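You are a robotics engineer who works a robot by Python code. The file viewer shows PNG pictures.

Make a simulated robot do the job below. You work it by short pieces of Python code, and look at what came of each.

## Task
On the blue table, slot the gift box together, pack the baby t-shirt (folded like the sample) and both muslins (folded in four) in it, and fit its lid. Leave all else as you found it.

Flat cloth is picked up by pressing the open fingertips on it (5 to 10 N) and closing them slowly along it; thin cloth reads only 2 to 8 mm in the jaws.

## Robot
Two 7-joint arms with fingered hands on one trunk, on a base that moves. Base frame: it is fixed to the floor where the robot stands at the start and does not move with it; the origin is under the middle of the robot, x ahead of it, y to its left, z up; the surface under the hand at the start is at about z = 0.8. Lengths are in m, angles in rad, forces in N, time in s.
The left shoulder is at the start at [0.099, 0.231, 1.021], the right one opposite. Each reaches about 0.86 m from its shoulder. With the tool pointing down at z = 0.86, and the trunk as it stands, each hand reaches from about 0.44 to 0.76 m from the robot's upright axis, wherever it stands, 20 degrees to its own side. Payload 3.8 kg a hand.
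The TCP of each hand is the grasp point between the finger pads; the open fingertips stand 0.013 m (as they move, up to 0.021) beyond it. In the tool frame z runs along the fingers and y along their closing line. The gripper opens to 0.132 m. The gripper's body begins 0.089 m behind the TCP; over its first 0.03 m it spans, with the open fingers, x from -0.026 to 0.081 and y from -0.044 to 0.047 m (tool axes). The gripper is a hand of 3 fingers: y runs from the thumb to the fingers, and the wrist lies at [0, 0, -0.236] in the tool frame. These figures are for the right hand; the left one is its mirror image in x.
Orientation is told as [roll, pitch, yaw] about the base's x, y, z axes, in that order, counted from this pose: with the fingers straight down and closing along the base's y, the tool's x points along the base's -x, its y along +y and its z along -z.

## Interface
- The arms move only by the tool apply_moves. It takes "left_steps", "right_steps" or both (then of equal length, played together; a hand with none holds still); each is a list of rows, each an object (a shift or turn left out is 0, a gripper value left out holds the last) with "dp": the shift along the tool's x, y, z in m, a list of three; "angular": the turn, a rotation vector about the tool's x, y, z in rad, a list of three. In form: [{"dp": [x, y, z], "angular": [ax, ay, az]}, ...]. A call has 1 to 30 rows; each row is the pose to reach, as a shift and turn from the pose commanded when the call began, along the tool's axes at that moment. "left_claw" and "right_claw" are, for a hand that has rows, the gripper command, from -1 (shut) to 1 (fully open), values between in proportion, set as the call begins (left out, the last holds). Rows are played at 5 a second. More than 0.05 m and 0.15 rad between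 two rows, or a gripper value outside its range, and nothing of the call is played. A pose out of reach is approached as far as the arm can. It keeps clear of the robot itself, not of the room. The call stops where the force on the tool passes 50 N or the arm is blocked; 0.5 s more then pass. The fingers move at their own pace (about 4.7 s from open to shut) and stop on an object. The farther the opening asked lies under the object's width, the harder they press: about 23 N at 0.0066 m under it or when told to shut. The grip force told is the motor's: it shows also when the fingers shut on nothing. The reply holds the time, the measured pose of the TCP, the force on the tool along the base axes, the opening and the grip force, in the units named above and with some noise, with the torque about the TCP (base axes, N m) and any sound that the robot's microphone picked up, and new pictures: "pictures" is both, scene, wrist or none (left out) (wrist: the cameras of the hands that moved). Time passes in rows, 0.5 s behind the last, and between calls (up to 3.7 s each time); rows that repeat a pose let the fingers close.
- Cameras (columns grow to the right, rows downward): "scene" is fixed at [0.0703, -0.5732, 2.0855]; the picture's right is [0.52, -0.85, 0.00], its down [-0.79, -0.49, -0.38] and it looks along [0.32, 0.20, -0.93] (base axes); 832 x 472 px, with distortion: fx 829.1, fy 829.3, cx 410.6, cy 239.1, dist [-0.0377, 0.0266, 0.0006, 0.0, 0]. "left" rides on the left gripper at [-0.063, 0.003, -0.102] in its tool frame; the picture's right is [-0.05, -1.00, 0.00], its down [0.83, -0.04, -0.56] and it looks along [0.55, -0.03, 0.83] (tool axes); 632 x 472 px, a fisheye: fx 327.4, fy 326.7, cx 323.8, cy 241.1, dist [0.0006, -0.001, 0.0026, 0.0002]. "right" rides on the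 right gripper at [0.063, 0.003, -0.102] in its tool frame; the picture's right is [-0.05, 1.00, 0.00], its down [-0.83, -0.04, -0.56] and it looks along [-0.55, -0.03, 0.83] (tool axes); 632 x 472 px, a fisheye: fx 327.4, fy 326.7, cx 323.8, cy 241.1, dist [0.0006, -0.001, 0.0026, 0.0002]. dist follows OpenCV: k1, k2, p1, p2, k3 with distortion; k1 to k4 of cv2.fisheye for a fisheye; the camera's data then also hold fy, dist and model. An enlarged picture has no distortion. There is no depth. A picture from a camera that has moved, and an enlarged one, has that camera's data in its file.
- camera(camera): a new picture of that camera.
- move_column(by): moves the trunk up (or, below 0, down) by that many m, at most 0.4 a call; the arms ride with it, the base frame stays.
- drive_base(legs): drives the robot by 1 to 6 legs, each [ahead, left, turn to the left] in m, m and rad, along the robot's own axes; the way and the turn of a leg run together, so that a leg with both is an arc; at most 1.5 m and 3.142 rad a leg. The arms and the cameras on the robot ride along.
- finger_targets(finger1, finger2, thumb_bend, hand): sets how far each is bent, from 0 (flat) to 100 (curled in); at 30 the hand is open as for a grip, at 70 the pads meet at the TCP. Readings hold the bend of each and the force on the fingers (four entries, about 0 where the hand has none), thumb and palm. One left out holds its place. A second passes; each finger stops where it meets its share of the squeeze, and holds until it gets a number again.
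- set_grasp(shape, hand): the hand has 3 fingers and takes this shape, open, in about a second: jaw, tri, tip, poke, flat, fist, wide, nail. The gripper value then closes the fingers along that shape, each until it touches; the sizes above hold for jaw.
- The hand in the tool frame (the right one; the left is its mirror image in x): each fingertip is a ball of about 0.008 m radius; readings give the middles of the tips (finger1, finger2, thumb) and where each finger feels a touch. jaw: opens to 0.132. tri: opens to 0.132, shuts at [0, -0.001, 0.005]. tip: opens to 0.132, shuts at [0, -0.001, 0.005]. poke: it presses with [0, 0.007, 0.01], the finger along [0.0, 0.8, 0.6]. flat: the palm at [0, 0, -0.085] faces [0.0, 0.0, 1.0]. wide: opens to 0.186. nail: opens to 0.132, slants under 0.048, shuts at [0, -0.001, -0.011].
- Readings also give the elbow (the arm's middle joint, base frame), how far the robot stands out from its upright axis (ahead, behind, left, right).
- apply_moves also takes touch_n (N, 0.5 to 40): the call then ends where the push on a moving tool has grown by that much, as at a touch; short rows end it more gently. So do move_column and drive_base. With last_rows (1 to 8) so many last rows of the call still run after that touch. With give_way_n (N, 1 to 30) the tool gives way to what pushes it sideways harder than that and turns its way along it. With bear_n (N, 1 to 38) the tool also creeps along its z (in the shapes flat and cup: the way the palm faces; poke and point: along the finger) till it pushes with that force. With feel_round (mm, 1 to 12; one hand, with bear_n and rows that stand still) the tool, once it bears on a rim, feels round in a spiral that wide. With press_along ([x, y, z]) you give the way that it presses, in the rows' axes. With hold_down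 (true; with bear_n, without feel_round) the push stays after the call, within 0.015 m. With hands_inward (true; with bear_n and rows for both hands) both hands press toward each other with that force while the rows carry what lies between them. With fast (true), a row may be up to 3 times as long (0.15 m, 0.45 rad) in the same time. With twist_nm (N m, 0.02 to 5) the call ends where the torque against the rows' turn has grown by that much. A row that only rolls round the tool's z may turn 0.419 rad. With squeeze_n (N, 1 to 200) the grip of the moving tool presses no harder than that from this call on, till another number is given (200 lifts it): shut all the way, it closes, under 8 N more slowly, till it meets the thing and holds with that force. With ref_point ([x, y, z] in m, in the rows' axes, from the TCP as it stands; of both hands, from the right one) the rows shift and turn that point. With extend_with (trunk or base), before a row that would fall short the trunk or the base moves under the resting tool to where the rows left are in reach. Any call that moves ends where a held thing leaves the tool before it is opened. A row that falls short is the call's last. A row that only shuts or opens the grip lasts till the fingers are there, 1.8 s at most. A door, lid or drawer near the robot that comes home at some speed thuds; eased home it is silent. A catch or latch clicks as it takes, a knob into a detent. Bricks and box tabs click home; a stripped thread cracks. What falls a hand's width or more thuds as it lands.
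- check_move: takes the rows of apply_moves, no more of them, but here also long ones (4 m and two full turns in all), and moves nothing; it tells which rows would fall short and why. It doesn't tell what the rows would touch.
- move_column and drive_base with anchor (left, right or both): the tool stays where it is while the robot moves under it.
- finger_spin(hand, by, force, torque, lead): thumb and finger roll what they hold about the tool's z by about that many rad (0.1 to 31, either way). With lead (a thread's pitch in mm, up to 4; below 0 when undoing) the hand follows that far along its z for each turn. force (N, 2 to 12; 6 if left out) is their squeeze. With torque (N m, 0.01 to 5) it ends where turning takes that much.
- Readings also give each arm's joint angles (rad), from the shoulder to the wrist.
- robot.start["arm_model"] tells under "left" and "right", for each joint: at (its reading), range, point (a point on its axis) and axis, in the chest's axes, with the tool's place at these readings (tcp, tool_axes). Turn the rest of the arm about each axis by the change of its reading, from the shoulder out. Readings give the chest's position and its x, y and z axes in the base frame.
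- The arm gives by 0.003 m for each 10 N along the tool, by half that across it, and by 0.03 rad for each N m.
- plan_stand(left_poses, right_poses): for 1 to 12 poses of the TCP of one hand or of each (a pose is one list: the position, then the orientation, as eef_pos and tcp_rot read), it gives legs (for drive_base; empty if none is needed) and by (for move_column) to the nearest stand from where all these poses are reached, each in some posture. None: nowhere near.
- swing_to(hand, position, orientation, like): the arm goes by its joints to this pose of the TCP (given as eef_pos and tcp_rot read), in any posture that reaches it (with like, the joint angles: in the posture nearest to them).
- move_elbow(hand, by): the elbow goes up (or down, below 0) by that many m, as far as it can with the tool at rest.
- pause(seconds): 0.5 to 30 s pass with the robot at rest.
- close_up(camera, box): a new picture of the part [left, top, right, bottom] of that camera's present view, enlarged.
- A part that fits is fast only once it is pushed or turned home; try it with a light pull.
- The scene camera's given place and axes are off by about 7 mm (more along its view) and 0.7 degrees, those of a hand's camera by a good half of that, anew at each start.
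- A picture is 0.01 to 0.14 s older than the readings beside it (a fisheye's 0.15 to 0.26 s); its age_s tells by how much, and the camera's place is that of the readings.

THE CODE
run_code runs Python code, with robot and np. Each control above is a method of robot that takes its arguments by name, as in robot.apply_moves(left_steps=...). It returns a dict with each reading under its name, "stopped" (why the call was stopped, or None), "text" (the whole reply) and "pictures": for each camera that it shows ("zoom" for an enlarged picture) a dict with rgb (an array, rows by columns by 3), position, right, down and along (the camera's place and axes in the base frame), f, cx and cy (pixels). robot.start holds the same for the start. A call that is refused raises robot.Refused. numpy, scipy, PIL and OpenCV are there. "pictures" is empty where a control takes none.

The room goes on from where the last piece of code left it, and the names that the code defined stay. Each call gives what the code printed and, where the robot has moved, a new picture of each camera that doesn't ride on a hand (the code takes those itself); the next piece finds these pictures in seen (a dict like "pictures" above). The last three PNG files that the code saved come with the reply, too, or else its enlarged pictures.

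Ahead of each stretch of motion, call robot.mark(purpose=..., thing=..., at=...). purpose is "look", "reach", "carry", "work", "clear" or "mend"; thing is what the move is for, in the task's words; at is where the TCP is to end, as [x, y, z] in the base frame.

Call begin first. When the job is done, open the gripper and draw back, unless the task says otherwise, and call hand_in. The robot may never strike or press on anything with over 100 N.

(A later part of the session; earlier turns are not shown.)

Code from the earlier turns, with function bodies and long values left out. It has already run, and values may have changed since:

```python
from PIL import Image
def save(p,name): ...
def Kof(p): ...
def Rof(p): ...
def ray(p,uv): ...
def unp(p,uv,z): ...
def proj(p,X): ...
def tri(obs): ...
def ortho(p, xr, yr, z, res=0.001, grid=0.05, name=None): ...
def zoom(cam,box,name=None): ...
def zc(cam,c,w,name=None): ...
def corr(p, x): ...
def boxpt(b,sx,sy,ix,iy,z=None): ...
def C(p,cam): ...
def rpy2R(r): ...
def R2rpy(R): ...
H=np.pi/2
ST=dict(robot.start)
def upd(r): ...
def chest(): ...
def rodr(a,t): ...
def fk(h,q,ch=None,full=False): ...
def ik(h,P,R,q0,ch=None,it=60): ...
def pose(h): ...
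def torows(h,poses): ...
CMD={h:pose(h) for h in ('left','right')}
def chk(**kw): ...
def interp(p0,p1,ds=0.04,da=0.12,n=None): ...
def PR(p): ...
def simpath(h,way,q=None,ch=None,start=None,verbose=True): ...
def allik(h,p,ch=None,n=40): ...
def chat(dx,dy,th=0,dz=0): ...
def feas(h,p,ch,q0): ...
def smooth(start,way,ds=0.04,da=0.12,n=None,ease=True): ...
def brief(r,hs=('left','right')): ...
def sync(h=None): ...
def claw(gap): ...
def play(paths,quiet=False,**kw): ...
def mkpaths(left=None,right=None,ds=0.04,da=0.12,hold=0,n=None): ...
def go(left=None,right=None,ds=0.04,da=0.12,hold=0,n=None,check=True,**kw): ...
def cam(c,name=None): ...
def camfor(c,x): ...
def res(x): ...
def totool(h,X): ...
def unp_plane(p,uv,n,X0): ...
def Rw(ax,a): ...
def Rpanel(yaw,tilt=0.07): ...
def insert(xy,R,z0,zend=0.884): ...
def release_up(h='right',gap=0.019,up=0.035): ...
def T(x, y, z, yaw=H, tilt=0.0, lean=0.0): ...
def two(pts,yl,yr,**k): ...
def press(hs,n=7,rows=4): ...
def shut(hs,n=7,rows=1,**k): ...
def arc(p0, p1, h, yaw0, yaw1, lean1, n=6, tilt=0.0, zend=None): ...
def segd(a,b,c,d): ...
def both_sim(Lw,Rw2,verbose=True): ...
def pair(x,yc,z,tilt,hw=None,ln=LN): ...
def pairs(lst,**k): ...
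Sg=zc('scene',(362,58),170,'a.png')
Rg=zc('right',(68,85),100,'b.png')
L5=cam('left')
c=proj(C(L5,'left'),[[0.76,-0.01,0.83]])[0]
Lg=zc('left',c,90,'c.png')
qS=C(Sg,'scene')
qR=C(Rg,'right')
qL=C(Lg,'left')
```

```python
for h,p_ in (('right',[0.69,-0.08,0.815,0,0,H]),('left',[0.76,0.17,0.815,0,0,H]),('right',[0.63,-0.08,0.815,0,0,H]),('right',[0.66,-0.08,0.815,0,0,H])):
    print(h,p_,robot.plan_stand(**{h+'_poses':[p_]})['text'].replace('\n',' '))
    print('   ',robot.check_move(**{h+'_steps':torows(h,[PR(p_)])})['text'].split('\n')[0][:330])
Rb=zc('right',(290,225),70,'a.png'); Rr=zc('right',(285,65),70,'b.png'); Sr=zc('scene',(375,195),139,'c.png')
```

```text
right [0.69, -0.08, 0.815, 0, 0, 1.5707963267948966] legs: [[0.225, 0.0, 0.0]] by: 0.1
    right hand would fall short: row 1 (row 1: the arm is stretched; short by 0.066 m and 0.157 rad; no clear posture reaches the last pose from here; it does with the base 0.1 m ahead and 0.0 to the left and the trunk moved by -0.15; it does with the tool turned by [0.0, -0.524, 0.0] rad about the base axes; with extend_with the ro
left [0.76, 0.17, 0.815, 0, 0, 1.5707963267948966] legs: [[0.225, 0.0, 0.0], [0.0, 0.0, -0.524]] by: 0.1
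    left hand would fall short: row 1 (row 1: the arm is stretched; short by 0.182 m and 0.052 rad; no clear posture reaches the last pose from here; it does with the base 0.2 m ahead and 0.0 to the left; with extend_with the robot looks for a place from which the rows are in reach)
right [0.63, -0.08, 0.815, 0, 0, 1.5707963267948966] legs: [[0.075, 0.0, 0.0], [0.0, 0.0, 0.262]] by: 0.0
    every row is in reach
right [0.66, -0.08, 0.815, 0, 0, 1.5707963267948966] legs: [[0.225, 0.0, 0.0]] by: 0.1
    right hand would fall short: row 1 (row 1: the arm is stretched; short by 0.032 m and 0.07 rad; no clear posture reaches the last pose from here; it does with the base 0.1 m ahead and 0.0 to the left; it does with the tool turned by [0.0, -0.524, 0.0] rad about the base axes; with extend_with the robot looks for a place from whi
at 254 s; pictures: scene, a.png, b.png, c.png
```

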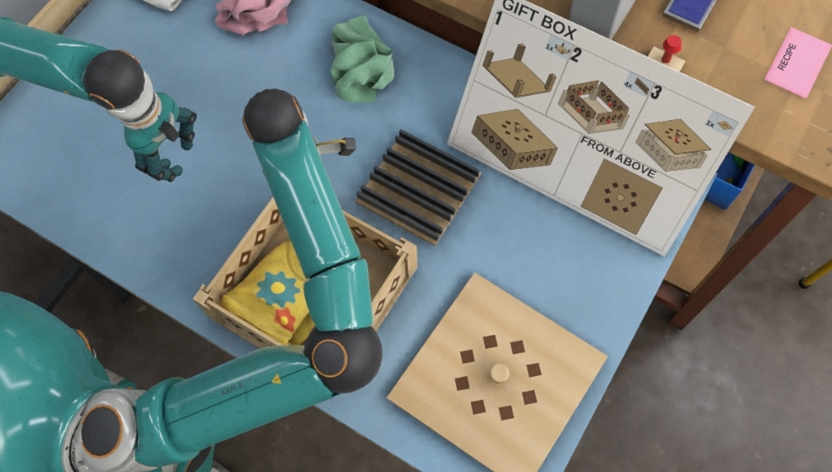

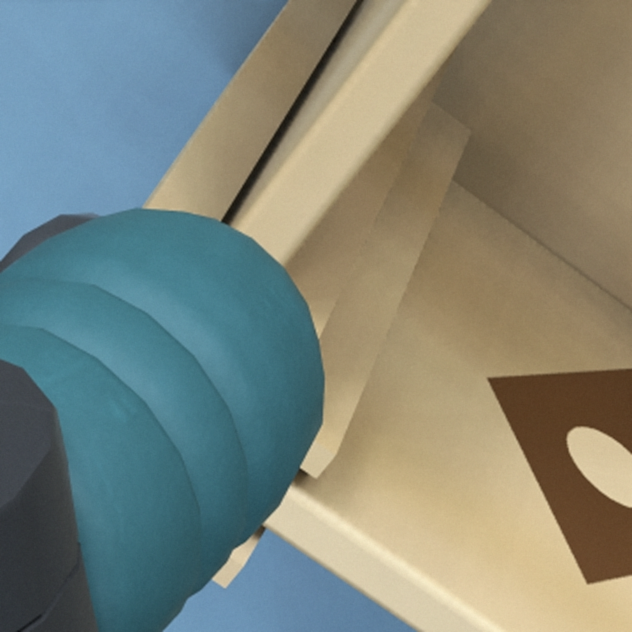

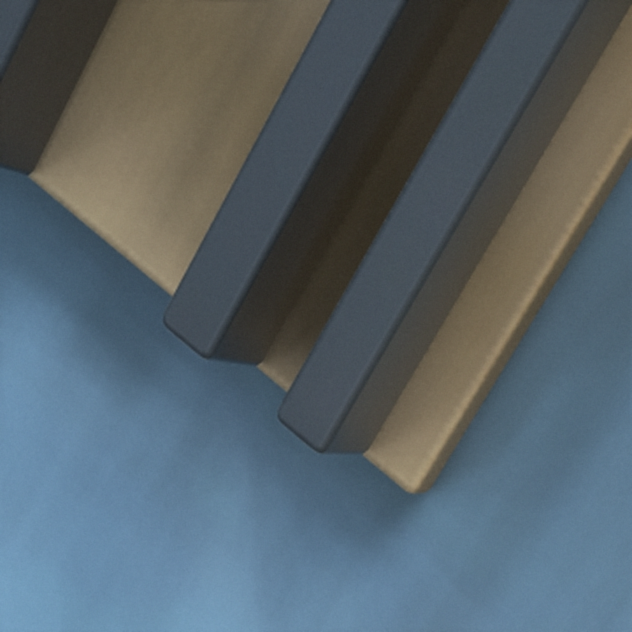

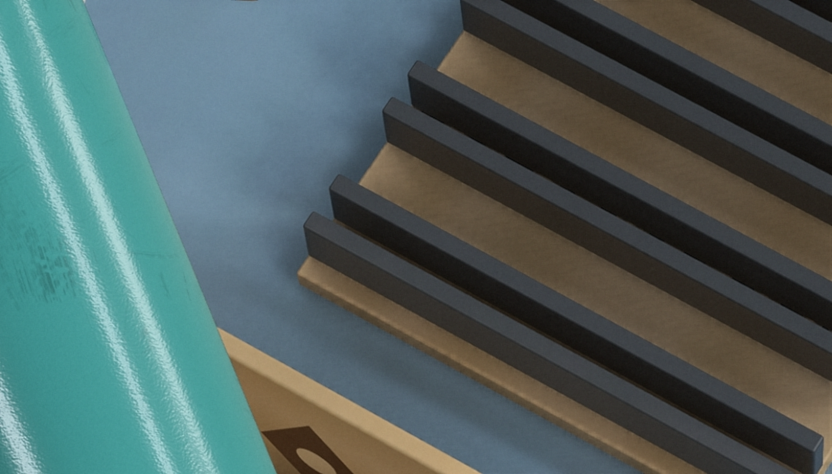

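```python
qr=C(Rr,'right'); qs=C(Sr,'scene')
print(unp(qr,[(415,493)],0.811),unp(qs,[(298,275)],0.811)); print(unp(qr,[(322,452),(208,358)],0.832),unp(qs,[(304,227),(330,188)],0.832))
sync()
robot.mark(purpose='reach',thing='green muslin',at=[0.695,-0.062,0.815])
r=go(right=[T(0.54,-0.10,0.96,H+0.6,0.1),T(0.605,-0.066,0.905,H+0.55,0.05)],left=[T(0.40,0.18,1.0,H,0.2),T(0.42,0.28,1.0,H,0.3)],ds=0.035,right_claw=claw(0.024),left_claw=claw(0.03))
r=upd(robot.drive_base(legs=[[0.08,0.0,0.0]])); brief(r); sync(); print(r['robot x, y, heading'],r['chest position'],r['stands out'])
R5=cam('right','a.png'); Rg=zc('right',(300,160),300,'b.png'); L5=cam('left','c.png')
```

```text
[[ 0.5191 -0.1638  0.811 ]] [[ 0.5161 -0.1618  0.811 ]]
[[ 0.5252 -0.164   0.832 ]
 [ 0.5388 -0.1643  0.832 ]] [[ 0.5221 -0.162   0.832 ]
 [ 0.5361 -0.1619  0.832 ]]
t 256.0 stopped None
 left [0.4195, 0.2797, 1.0005] [-0.297, 0.0, 1.569] F[0.2, -0.4, 0.0] T[0.06, 0.01, 0.02] gap 0.0314 grip 0.0 q[ 2.37  1.36 -1.18  1.94 -1.36  1.73  1.14]
 right [0.6043, -0.0661, 0.9054] [-0.043, 0.025, 2.121] F[-0.5, 0.0, 0.3] T[0.0, -0.09, 0.0] gap 0.0234 grip 0.1 q[ 2.31  0.74 -1.43  0.77 -1.41  1.68 -0.01]
 left joints allow a turn about the tool's z of: [4.189, -1.92]
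 right joints allow a turn about the tool's z of: [2.967, -2.967]
t 257.5 stopped None
 left [0.5007, 0.2804, 1.0004] [-0.297, -0.002, 1.569] F[0.0, -0.3, -0.3] T[0.07, -0.02, 0.01] gap 0.0314 grip 0.0 q[ 2.37  1.36 -1.18  1.94 -1.37  1.73  1.14]
 right [0.6851, -0.0657, 0.9061] [-0.045, 0.026, 2.122] F[-0.4, -0.1, 0.1] T[0.01, -0.07, 0.0] gap 0.0234 grip 0.1 q[ 2.31  0.75 -1.43  0.77 -1.41  1.68 -0.01]
[-0.0088, 0.0884, -0.002] [0.0473, 0.0856, 1.0055] [0.75, 0.29, 0.51, 0.35]
at 258 s; pictures: scene, a.png, b.png, c.png
```

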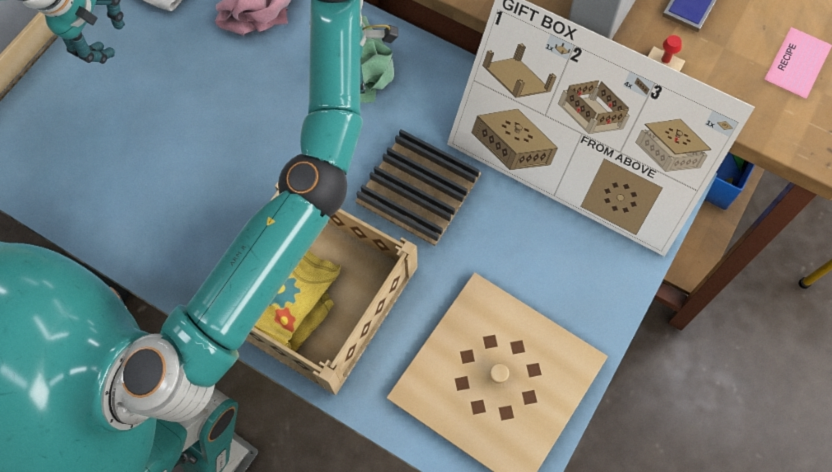

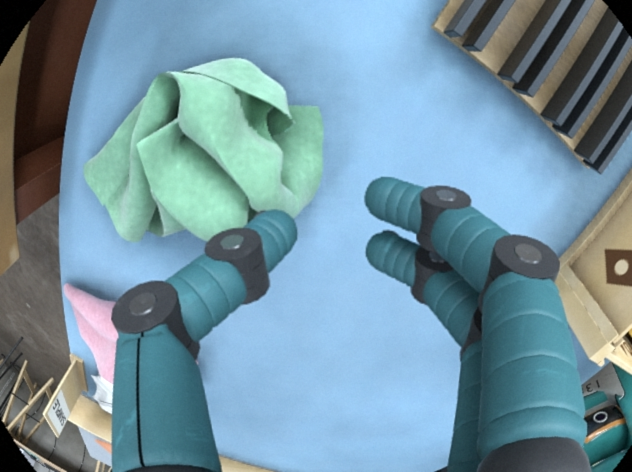

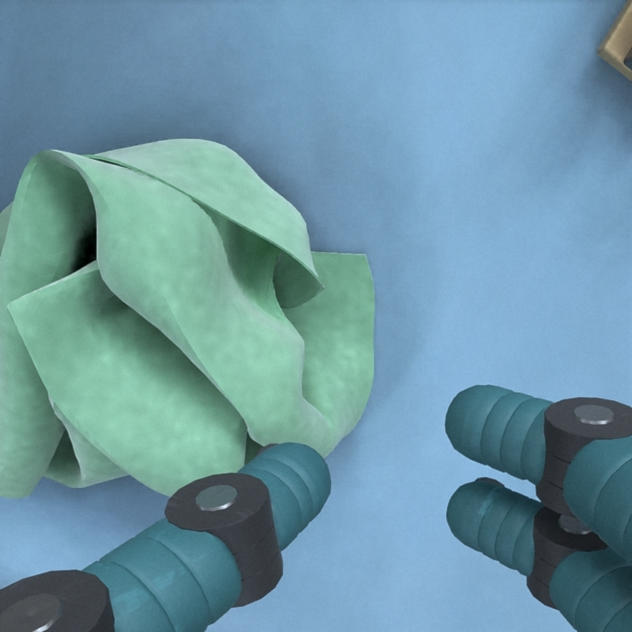

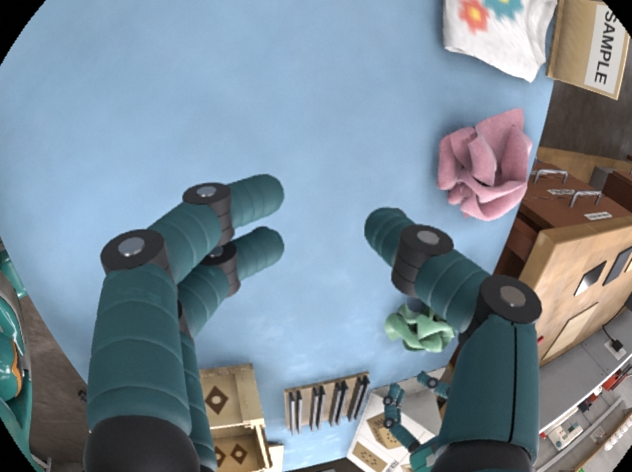

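```python
qR2=C(Rg,'right')
print('C',tri([(qS,(480,450)),(qR2,(367,255))]), unp(qR2,[(367,255),(375,320),(374,380),(312,252)],0.807))
print('overhang',tri([(qS,(461,395)),(qR2,(322,288))]), tri([(qS,(418,368)),(qR2,(303,340))]))
print('A',tri([(qS,(472,154)),(qR2,(8,305))]))
Lg=zc('left',(415,325),90,'a.png')
```

```text
C (array([ 0.706 , -0.0846,  0.8034]), [0.001335457924950613, 0.0013354579249506115]) [[ 0.7066 -0.0864  0.807 ]
 [ 0.6939 -0.0687  0.807 ]
 [ 0.6834 -0.0486  0.807 ]
 [ 0.7234 -0.0782  0.807 ]]
overhang (array([ 0.7149, -0.0713,  0.8183]), [0.0008371877747911901, 0.0008371877747912444]) (array([ 0.7133, -0.0543,  0.825 ]), [0.0011311349943157357, 0.001131134994315835])
A (array([ 0.7971, -0.0256,  0.8379]), [0.0008426365752396262, 0.0008426365752399279])
at 258 s; pictures: a.png
```

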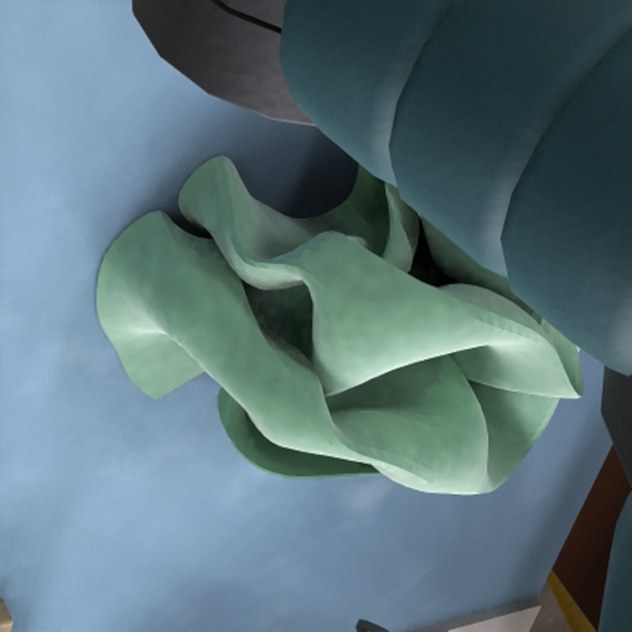

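```python
sync()
e0=np.array([0.6945,-0.0695]); nin=np.array([0.85,0.53]); yq=H+np.arctan2(nin[1],nin[0])
c0=e0+nin*0.010
p1=c0-nin*0.022
r=go(right=[T(*p1,0.86,yq),T(*p1,0.828,yq),T(*(c0-nin*0.012),0.821,yq),T(*c0,0.8205,yq)],ds=0.016)
sync(); press(('right',),n=6)
R6=cam('right','a.png'); Lg=zc('left',(405,325),90,'b.png')
```

```text
t 259.6 stopped None
 right [0.7035, -0.0641, 0.8202] [0.0, 0.002, 2.129] F[-0.7, -0.2, 0.4] T[0.02, -0.12, -0.01] gap 0.0234 grip 0.0 q[ 2.19  0.6  -1.45  0.52 -1.43  1.61 -0.15]
 right joints allow a turn about the tool's z of: [3.142, -2.793]
t 260.7 stopped None
 right [0.7036, -0.0638, 0.8142] [-0.005, 0.003, 2.129] F[0.5, 0.3, 5.5] T[0.05, -0.09, -0.01] gap 0.0238 grip 0.1 q[ 2.18  0.61 -1.45  0.55 -1.43  1.59 -0.14]
 right joints allow a turn about the tool's z of: [3.142, -2.793]
at 261 s; pictures: scene, a.png, b.png
```

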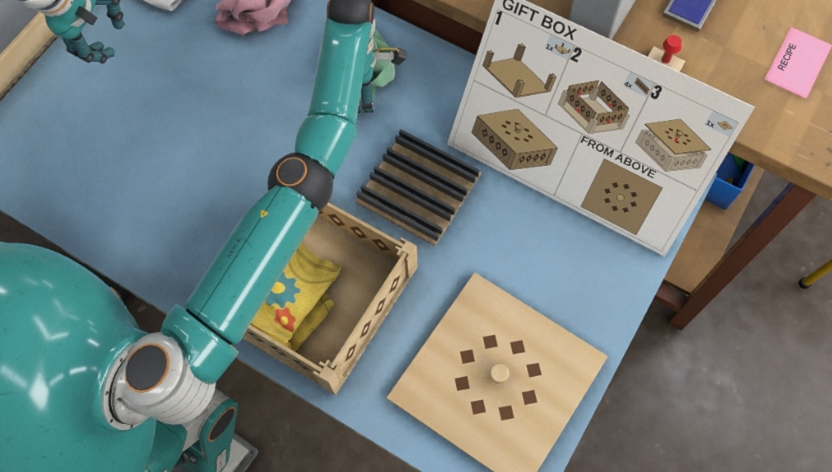

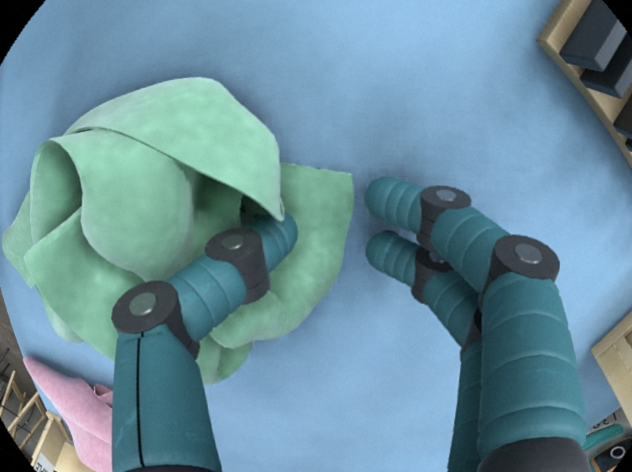

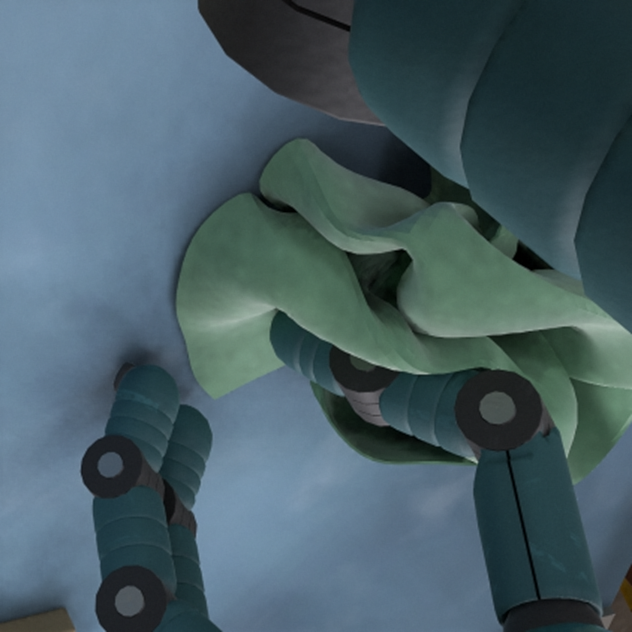

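```python
r=shut(('right',),n=6,rows=4)
R6=cam('right')
CMD['right']=(CMD['right'][0]-[0,0,0.002],CMD['right'][1])
robot.mark(purpose='work',thing='green muslin',at=[0.55,0.02,1.0])
r=go(right=[T(0.695,-0.066,0.835,yq),T(0.65,-0.05,0.89,yq-0.1,0.1),T(0.60,-0.02,0.94,yq-0.3,0.2)],ds=0.022,hold=1)
R5=cam('right'); Image.fromarray(np.hstack([R6['rgb'],R5['rgb']])).save('a.png')
Lg=zc('left',(385,335),140,'b.png'); Sg=zc('scene',(330,70),200,'c.png')
```

```text
t 262.8 stopped None
 right [0.7038, -0.0638, 0.8148] [-0.004, 0.003, 2.129] F[-1.0, -0.4, 6.1] T[0.01, -0.06, 0.0] gap 0.0000 grip 22.2 q[ 2.18  0.6  -1.45  0.53 -1.43  1.59 -0.15]
 right joints allow a turn about the tool's z of: [3.142, -2.793]
t 265.3 stopped None
 right [0.6, -0.0202, 0.9392] [-0.189, 0.051, 1.82] F[-0.4, 0.0, 0.3] T[0.0, -0.07, 0.0] gap 0.0000 grip 3.0 q[ 2.37  0.98 -1.38  1.47 -1.43  1.62  0.77]
 right joints allow a turn about the tool's z of: [2.269, -3.665]
at 265 s; pictures: scene, a.png, b.png, c.png
```

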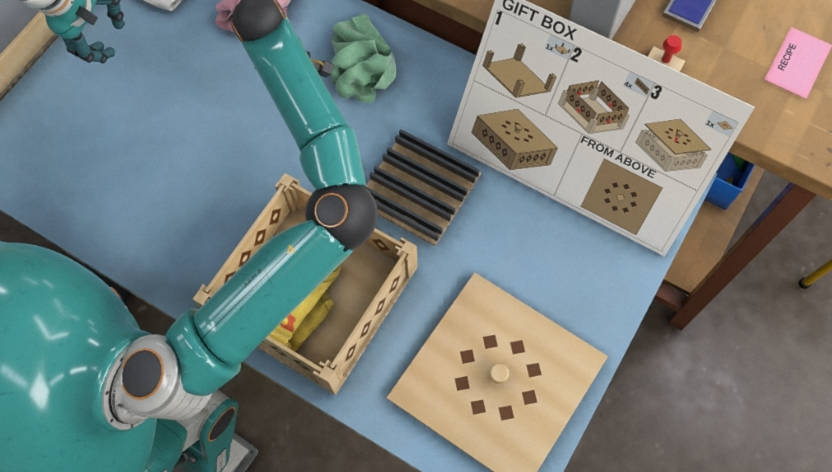

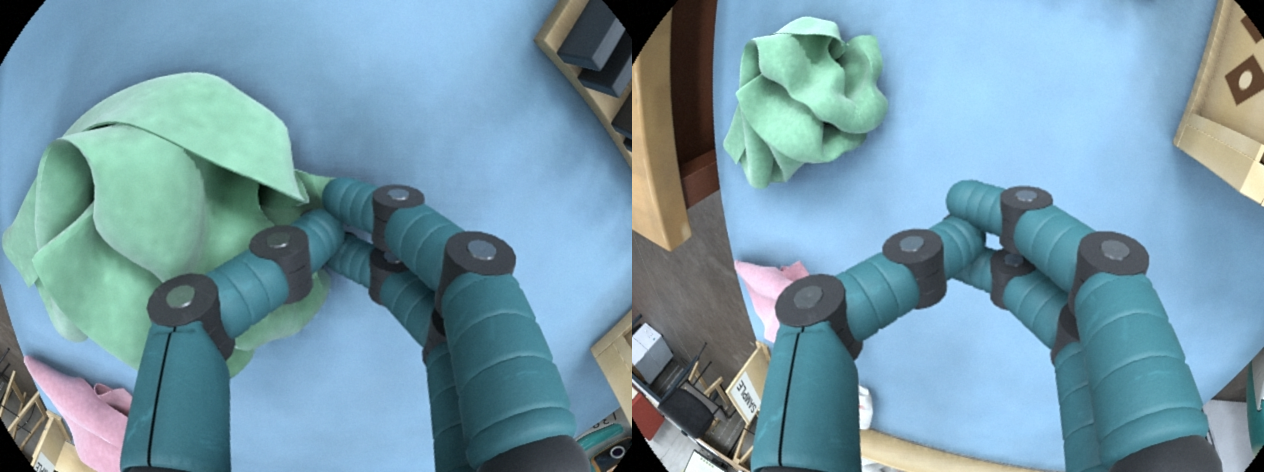

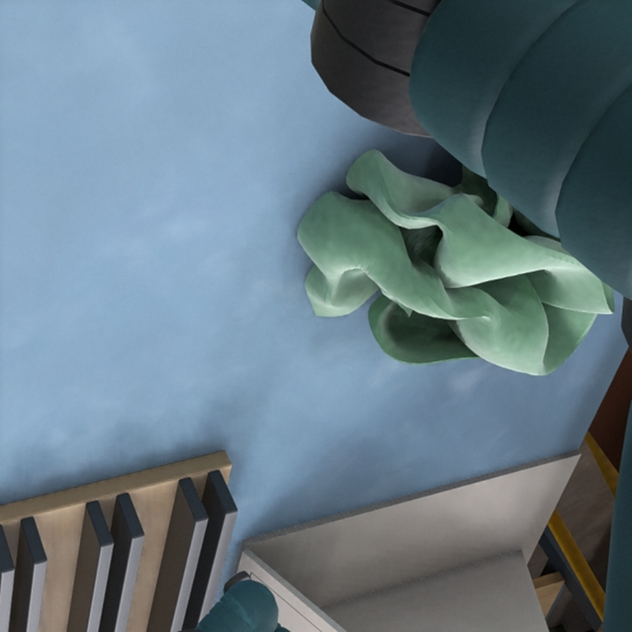

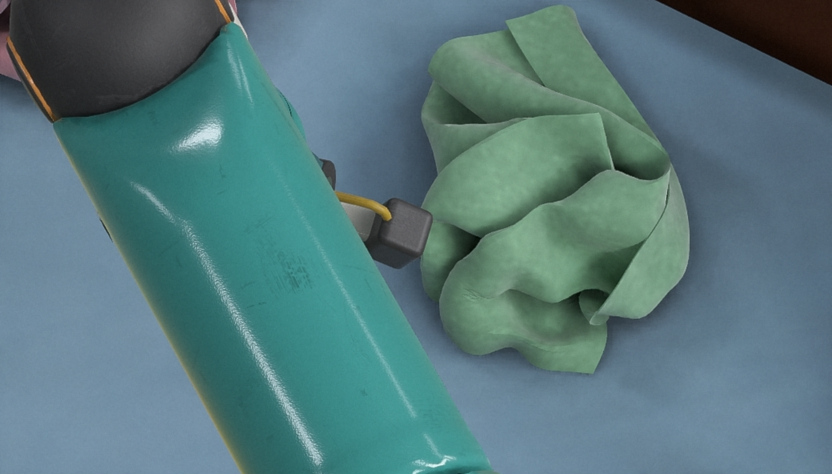

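```python
Rg=zc('right',(215,85),130,'a.png')
qS=C(Sg,'scene')
a=ortho(qS,(0.65,0.77),(-0.12,0.02),0.808,res=0.00025,grid=0.02)
b=ortho(C(Rg,'right'),(0.65,0.77),(-0.12,0.02),0.808,res=0.00025,grid=0.02)
Image.fromarray(np.hstack([a,b])).save('b.png')
```

```text
at 265 s; pictures: a.png, b.png
```

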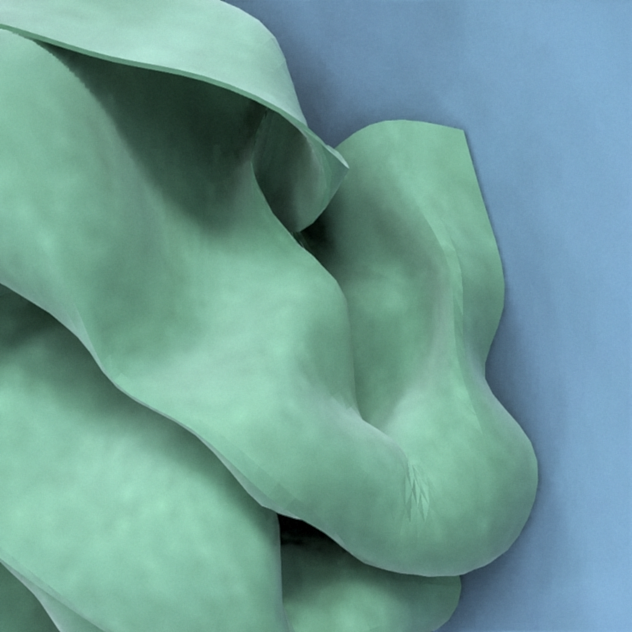

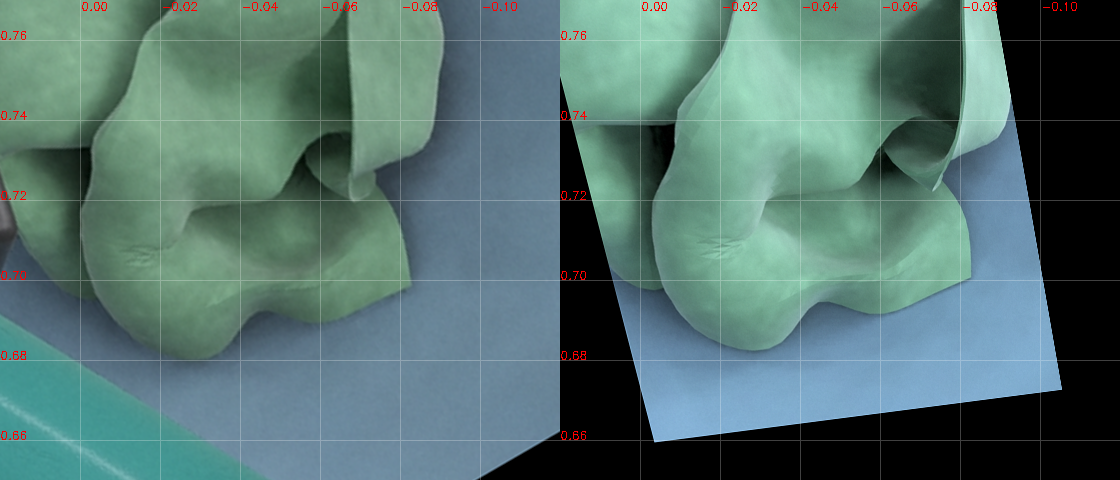

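```python
sync()
robot.mark(purpose='mend',thing='green muslin',at=[0.7035,-0.05,0.815])
yq=0.28
r=go(right=[T(0.66,-0.04,0.91,1.0,0.1),T(0.70,-0.05,0.865,yq),T(0.7035,-0.05,0.821,yq)],ds=0.03,da=0.135,right_claw=claw(0.03))
sync(); press(('right',),n=7)
R6=cam('right'); r=shut(('right',),n=7,rows=4); R5=cam('right')
Image.fromarray(np.hstack([R6['rgb'],R5['rgb']])).save('a.png'); Lg=zc('left',(400,330),90,'b.png')
```

```text
t 268.7 stopped None
 right [0.7031, -0.0492, 0.8208] [0.006, 0.0, 0.283] F[-0.4, -0.3, 0.7] T[0.06, -0.07, 0.0] gap 0.0304 grip 0.0 q[ 2.2   0.55 -1.47  0.47 -1.4   1.6   1.69]
 right joints allow a turn about the tool's z of: [1.222, -4.712]
t 270.6 stopped None
 right [0.7035, -0.0497, 0.8139] [0.007, -0.003, 0.283] F[-0.6, -0.5, 6.3] T[0.02, -0.12, 0.01] gap 0.0307 grip 0.1 q[ 2.19  0.56 -1.47  0.48 -1.4   1.59  1.69]
 right joints allow a turn about the tool's z of: [1.222, -4.712]
t 273.6 stopped None
 right [0.704, -0.0502, 0.8137] [0.005, -0.003, 0.283] F[-0.1, -0.5, 7.4] T[0.0, -0.09, -0.01] gap 0.0000 grip 23.2 q[ 2.19  0.55 -1.47  0.47 -1.4   1.59  1.69]
 right joints allow a turn about the tool's z of: [1.222, -4.712]
at 274 s; pictures: scene, a.png, b.png
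```

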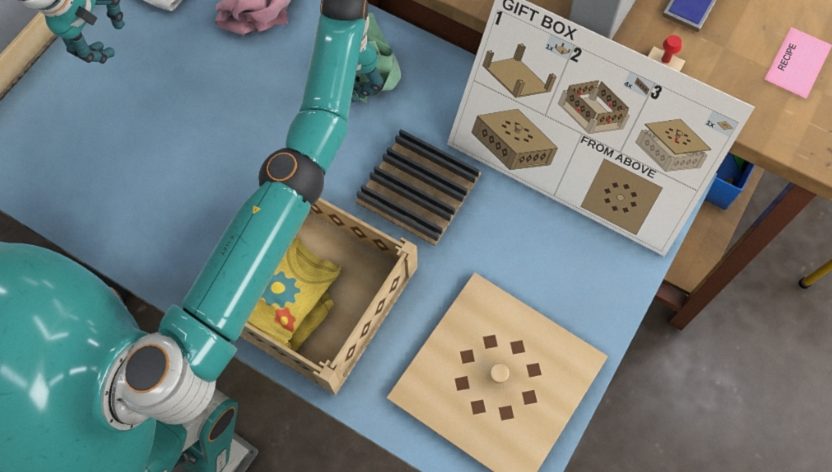

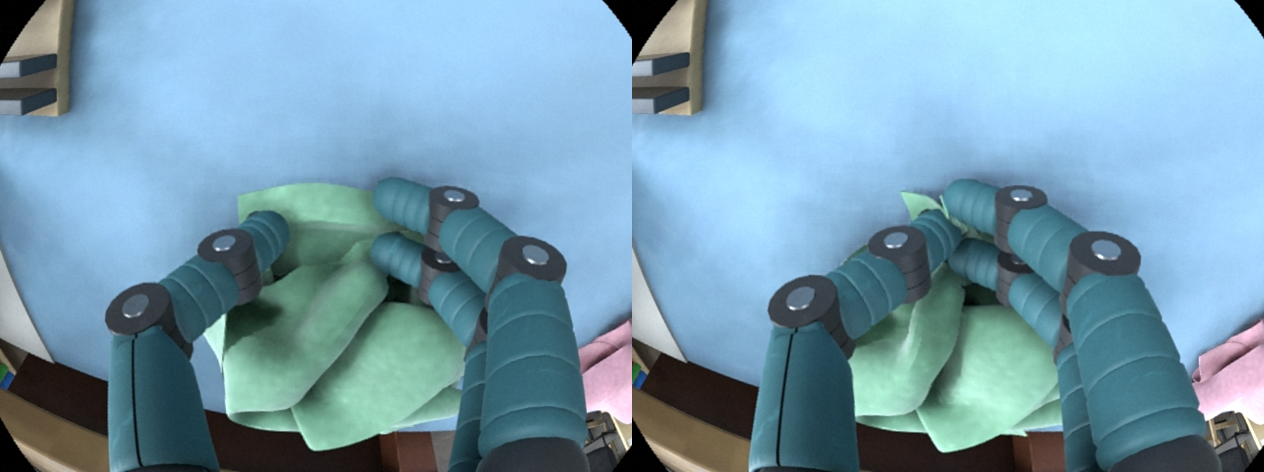

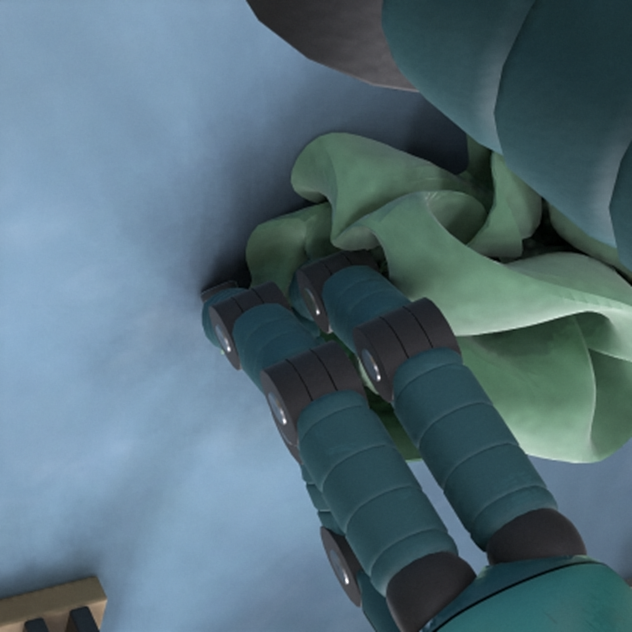

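```python
CMD['right']=(CMD['right'][0]-[0,0,0.002],CMD['right'][1])
robot.mark(purpose='work',thing='green muslin',at=[0.60,0.0,0.96])
r=go(right=[T(0.698,-0.05,0.84,yq,0.05),T(0.66,-0.035,0.90,yq+0.1,0.15),T(0.61,0.0,0.96,yq+0.3,0.3)],ds=0.022,hold=1)
R5=cam('right','a.png')
Lg=zc('left',(390,335),160,'b.png'); Sg=zc('scene',(320,70),200,'c.png')
```

```text
t 276.1 stopped None
 right [0.6099, 0.0014, 0.959] [-0.171, -0.246, 0.602] F[-0.2, -0.3, 0.3] T[0.05, -0.01, 0.01] gap 0.0000 grip 23.0 q[ 2.42  0.94 -1.4   1.48 -1.49  1.58  2.06]
 right joints allow a turn about the tool's z of: [0.873, -5.061]
at 276 s; pictures: scene, a.png, b.png, c.png
```

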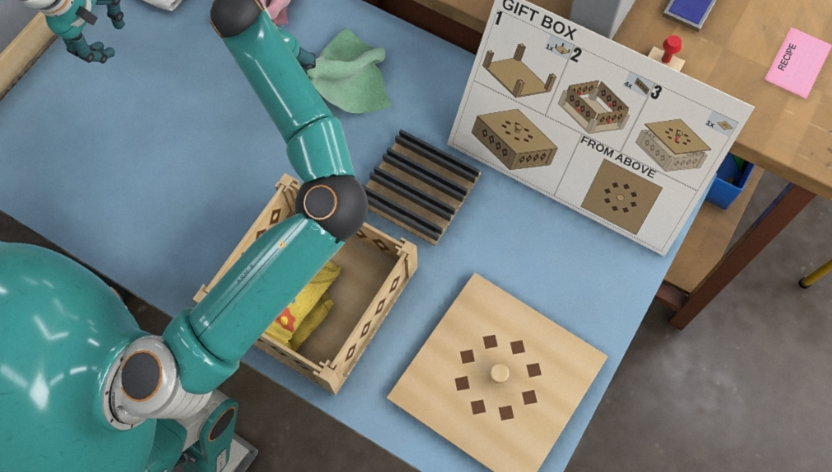

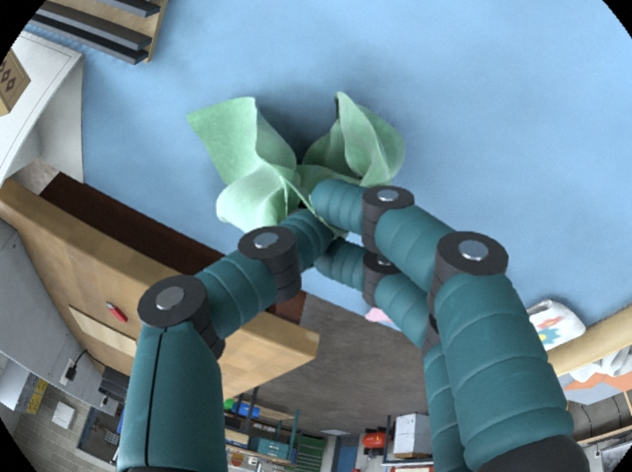

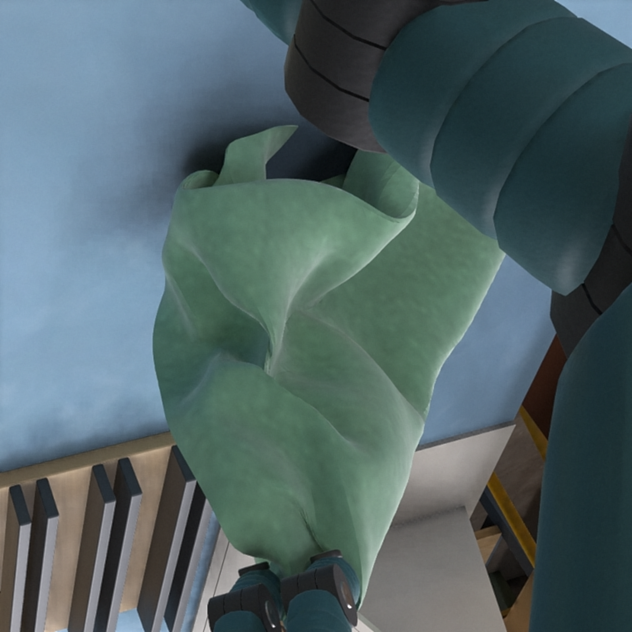

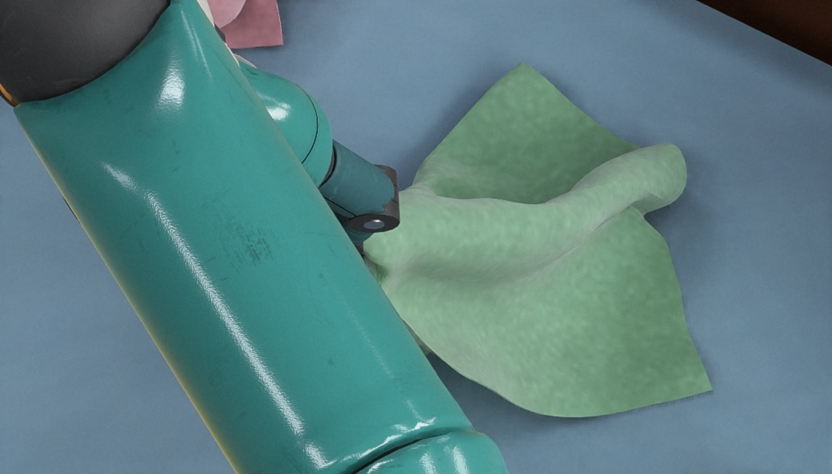

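```python
print(unp(C(Sg,'scene'),[(712,389),(524,63)],0.805))
sync()
Rw_=[T(0.57,0.04,1.06,1.0,0.5),T(0.54,0.08,1.15,1.35,0.7),T(0.53,0.10,1.20,H,0.8)]
Lw=[T(0.44,0.33,1.0,H,0.3,-0.2),T(0.42,0.36,0.98,H,0.3,-0.5),T(0.42,0.36,0.97,H,0.3,-0.6)]
both_sim(Lw,Rw_)
robot.mark(purpose='work',thing='green muslin',at=[0.53,0.10,1.2])
r=go(left=Lw,right=Rw_,ds=0.028,da=0.11,hold=3)
R5=cam('right','a.png'); L5=cam('left','b.png'); Sg=zc('scene',(200,70),240,'c.png')
```

```text
[[ 0.7106 -0.1154  0.805 ]
 [ 0.815   0.049   0.805 ]]
L [0.44 0.33 1.  ] [2.14 1.58 1.06] 0.000 R [0.57 0.04 1.06] [1.59 1.67 1.81] 0.000 gap 0.333
L [0.42 0.36 0.98] [2.18 1.22 0.73] 0.000 R [0.54 0.08 1.15] [1.56 1.77 1.53] 0.000 gap 0.374
L [0.42 0.36 0.97] [2.18 1.11 0.62] 0.000 R [0.53 0.1  1.2 ] [1.48 1.82 1.28] 0.000 gap 0.390
every row is in reach
t 279.2 stopped None
 left [0.4203, 0.3597, 0.9697] [-0.299, 0.602, 1.573] F[0.1, -0.4, -0.2] T[0.02, 0.01, 0.02] gap 0.0314 grip 0.1 q[ 2.11  2.11 -1.23  2.18 -0.83  1.12  0.64]
 right [0.5307, 0.0996, 1.1997] [-0.8, -0.002, 1.566] F[-0.5, 0.0, 0.1] T[0.0, -0.02, -0.03] gap 0.0000 grip 23.4 q[ 2.87  0.77 -1.3   1.48 -1.63  1.75  1.29]
 left joints allow a turn about the tool's z of: [3.665, -2.443]
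 right joints allow a turn about the tool's z of: [1.745, -4.189]
at 281 s; pictures: scene, a.png, b.png, c.png
```

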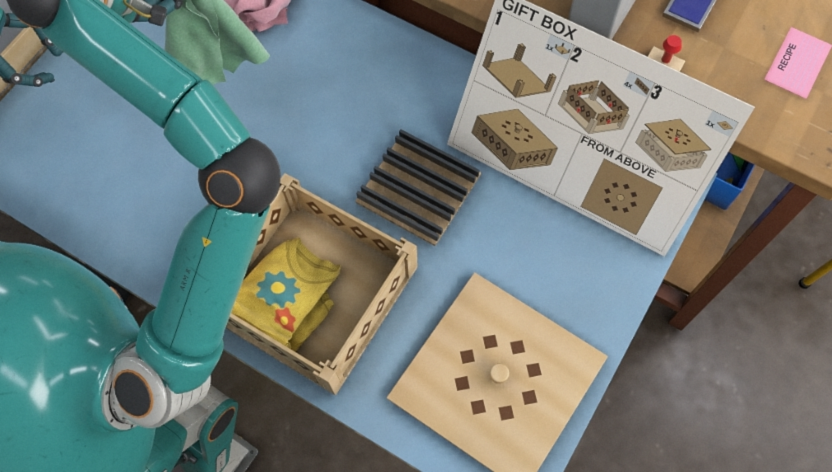

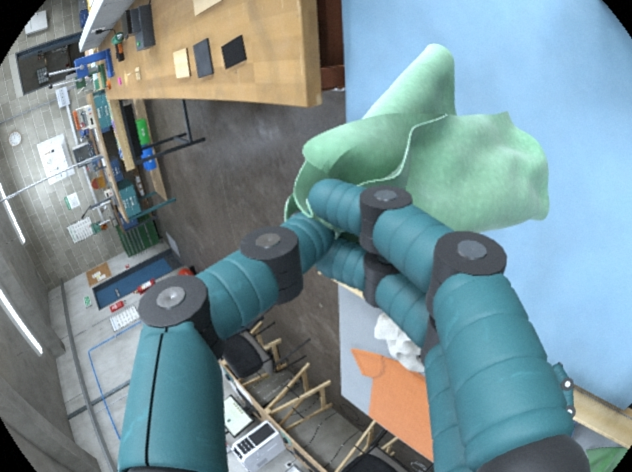

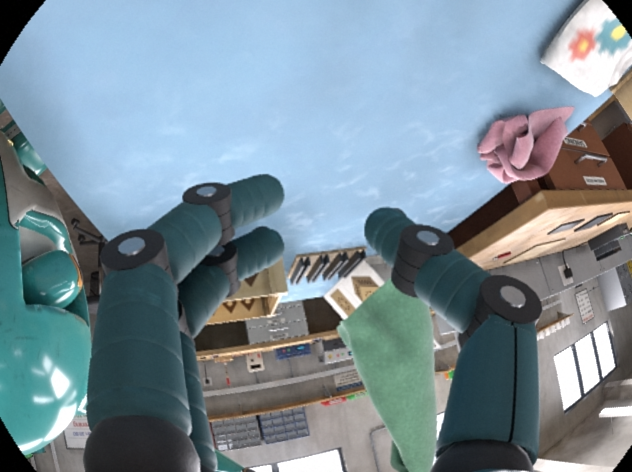

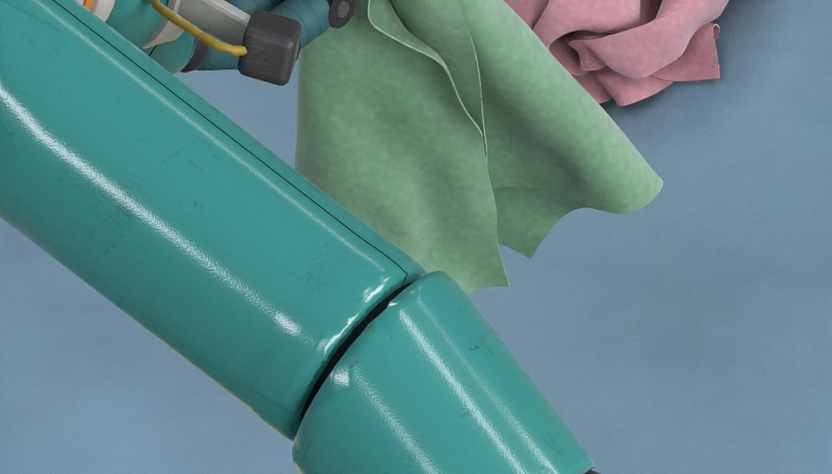

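```python
S=cam('scene','s.png'); Lp=cam('left','l.png'); Rp=cam('right','r.png')
print(pose('left')[0],pose('right')[0], ST['left_tcp_rot'],ST['right_tcp_rot'])
```

```text
[0.4203 0.3597 0.9697] [0.5307 0.0996 1.1997] [-0.299, 0.602, 1.573] [-0.8, -0.002, 1.566]
at 282 s; pictures: s.png, l.png, r.png
```

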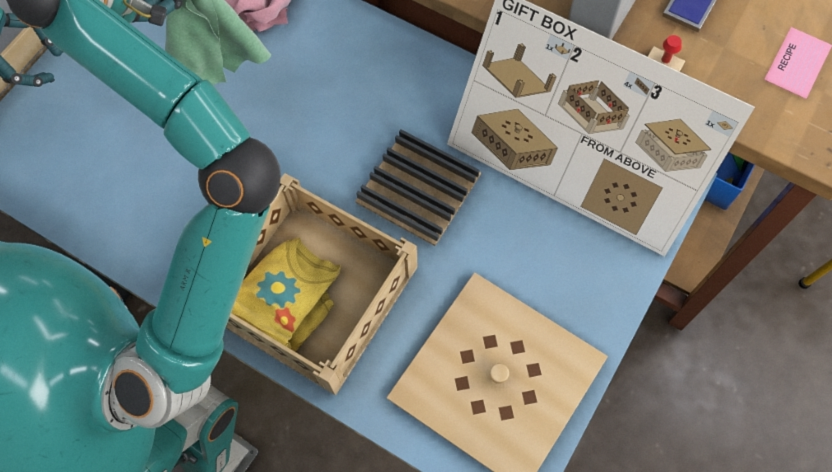

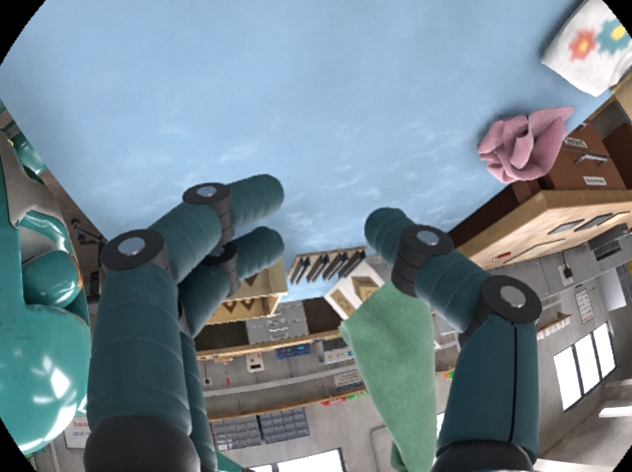

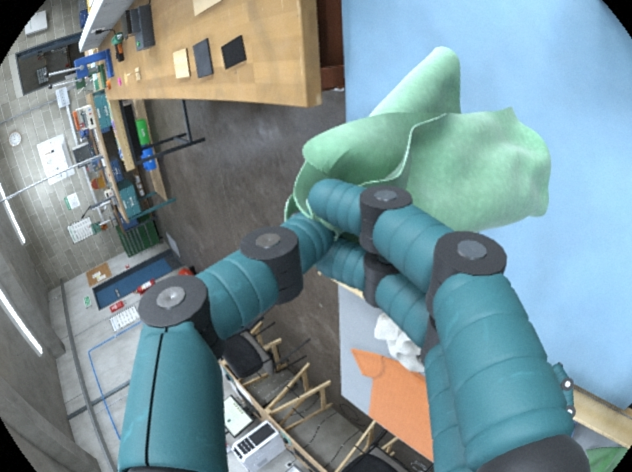

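```python
Sg=zc('scene',(200,70),240,'a.png'); Rz=zc('right',(430,140),320,'b.png'); Lz=zc('left',(400,370),270,'c.png')
for p in (Sg,Rz,Lz): print(p['rgb'].shape,p['position'])
```

```text
(474, 832, 3) [ 0.0703 -0.5732  2.0855]
(632, 632, 3) [0.455  0.0364 1.2689]
(632, 632, 3) [0.3859 0.4659 1.0147]
at 282 s; pictures: a.png, b.png, c.png
```

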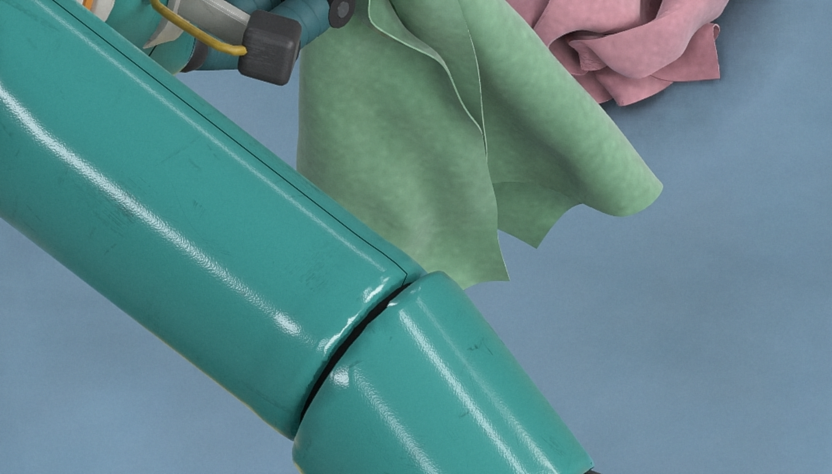

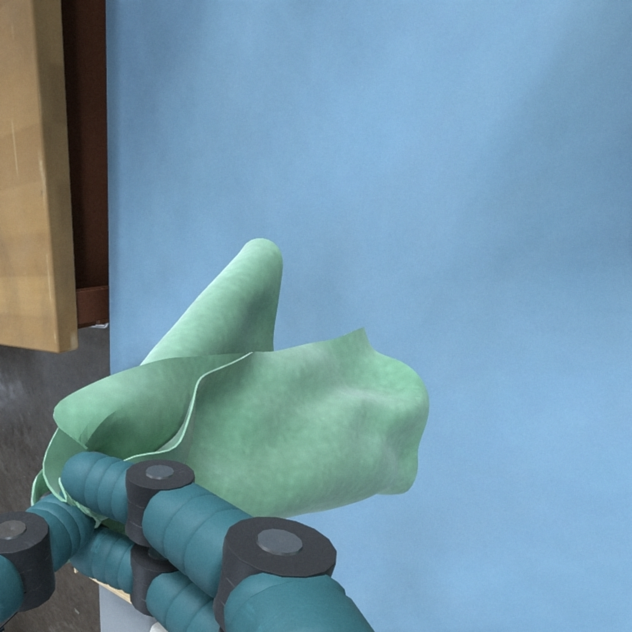

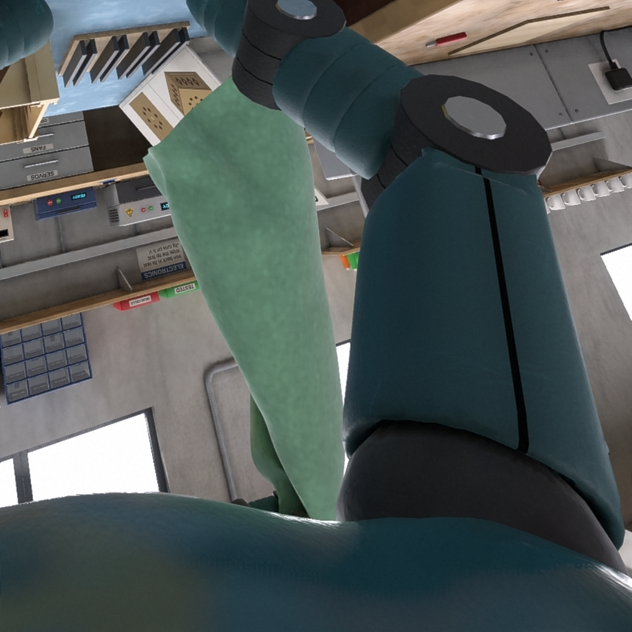

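```python
cS=C(Sg,'scene'); cR=C(Rz,'right'); cL=C(Lz,'left')
A,e=tri([(cS,(508,281)),(cR,(363,328))]); print('A',A,e, np.linalg.norm(A-pose('right')[0]))
F,e=tri([(cS,(662,188)),(cR,(262,238))]); print('F',F,e, np.linalg.norm(F-pose('right')[0]))
for z in (0.85,0.9,0.92,0.95,0.97):
    B=unp(cS,[(538,248)],z)[0]; print(z,B,np.linalg.norm(B-pose('right')[0]),proj(cR,B),proj(cL,B))
print(proj(cL,A),proj(cL,F))
G,e=tri([(cL,(146,157)),(cR,(411,490))]); print('G',G,e,np.linalg.norm(G-pose('right')[0]))
for z in (0.82,0.85,0.87,0.9):
    B=unp(cL,[(232,80)],z)[0]; print(z,B,np.linalg.norm(B-pose('right')[0]))
```

```text
A [0.5324 0.0794 0.9719] [0.0005099083154696946, 0.0005099083154697923] 0.22868861197291435
F [0.5955 0.0328 0.9939] [0.004835465471817433, 0.004835465471817494] 0.22589445125392033
0.85 [0.6078 0.1481 0.85  ] 0.3613620111578682 [[291.8999 385.2305]] [[264.9015 -65.121 ]]
0.9 [0.586  0.1192 0.9   ] 0.305392563705537 [[301.0853 365.9285]] [[241.7927  14.4181]]
0.92 [0.5773 0.1076 0.92  ] 0.28367306019488076 [[305.7162 356.1971]] [[232.654   45.8731]]
0.95 [0.5643 0.0903 0.95  ] 0.2521197728498271 [[314.1169 338.5438]] [[219.0563  92.6755]]
0.97 [0.5556 0.0787 0.97  ] 0.2319853999504863 [[320.9972 324.0857]] [[210.064  123.6265]]
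[[182.8952 131.4011]] [[240.4008 153.7766]]
G [0.4776 0.1587 0.9911] [0.001379837574625841, 0.0013798375746258448] 0.22318571911957255
0.82 [ 0.9024 -0.5405  0.82  ] 0.8318666506144545
0.85 [ 0.8226 -0.3855  0.85  ] 0.6654536206220834
0.87 [ 0.7695 -0.2822  0.87  ] 0.558089759412991
0.9 [ 0.6897 -0.1272  0.9   ] 0.40809895595915585
at 282 s; pictures: none, as the robot has not moved
```

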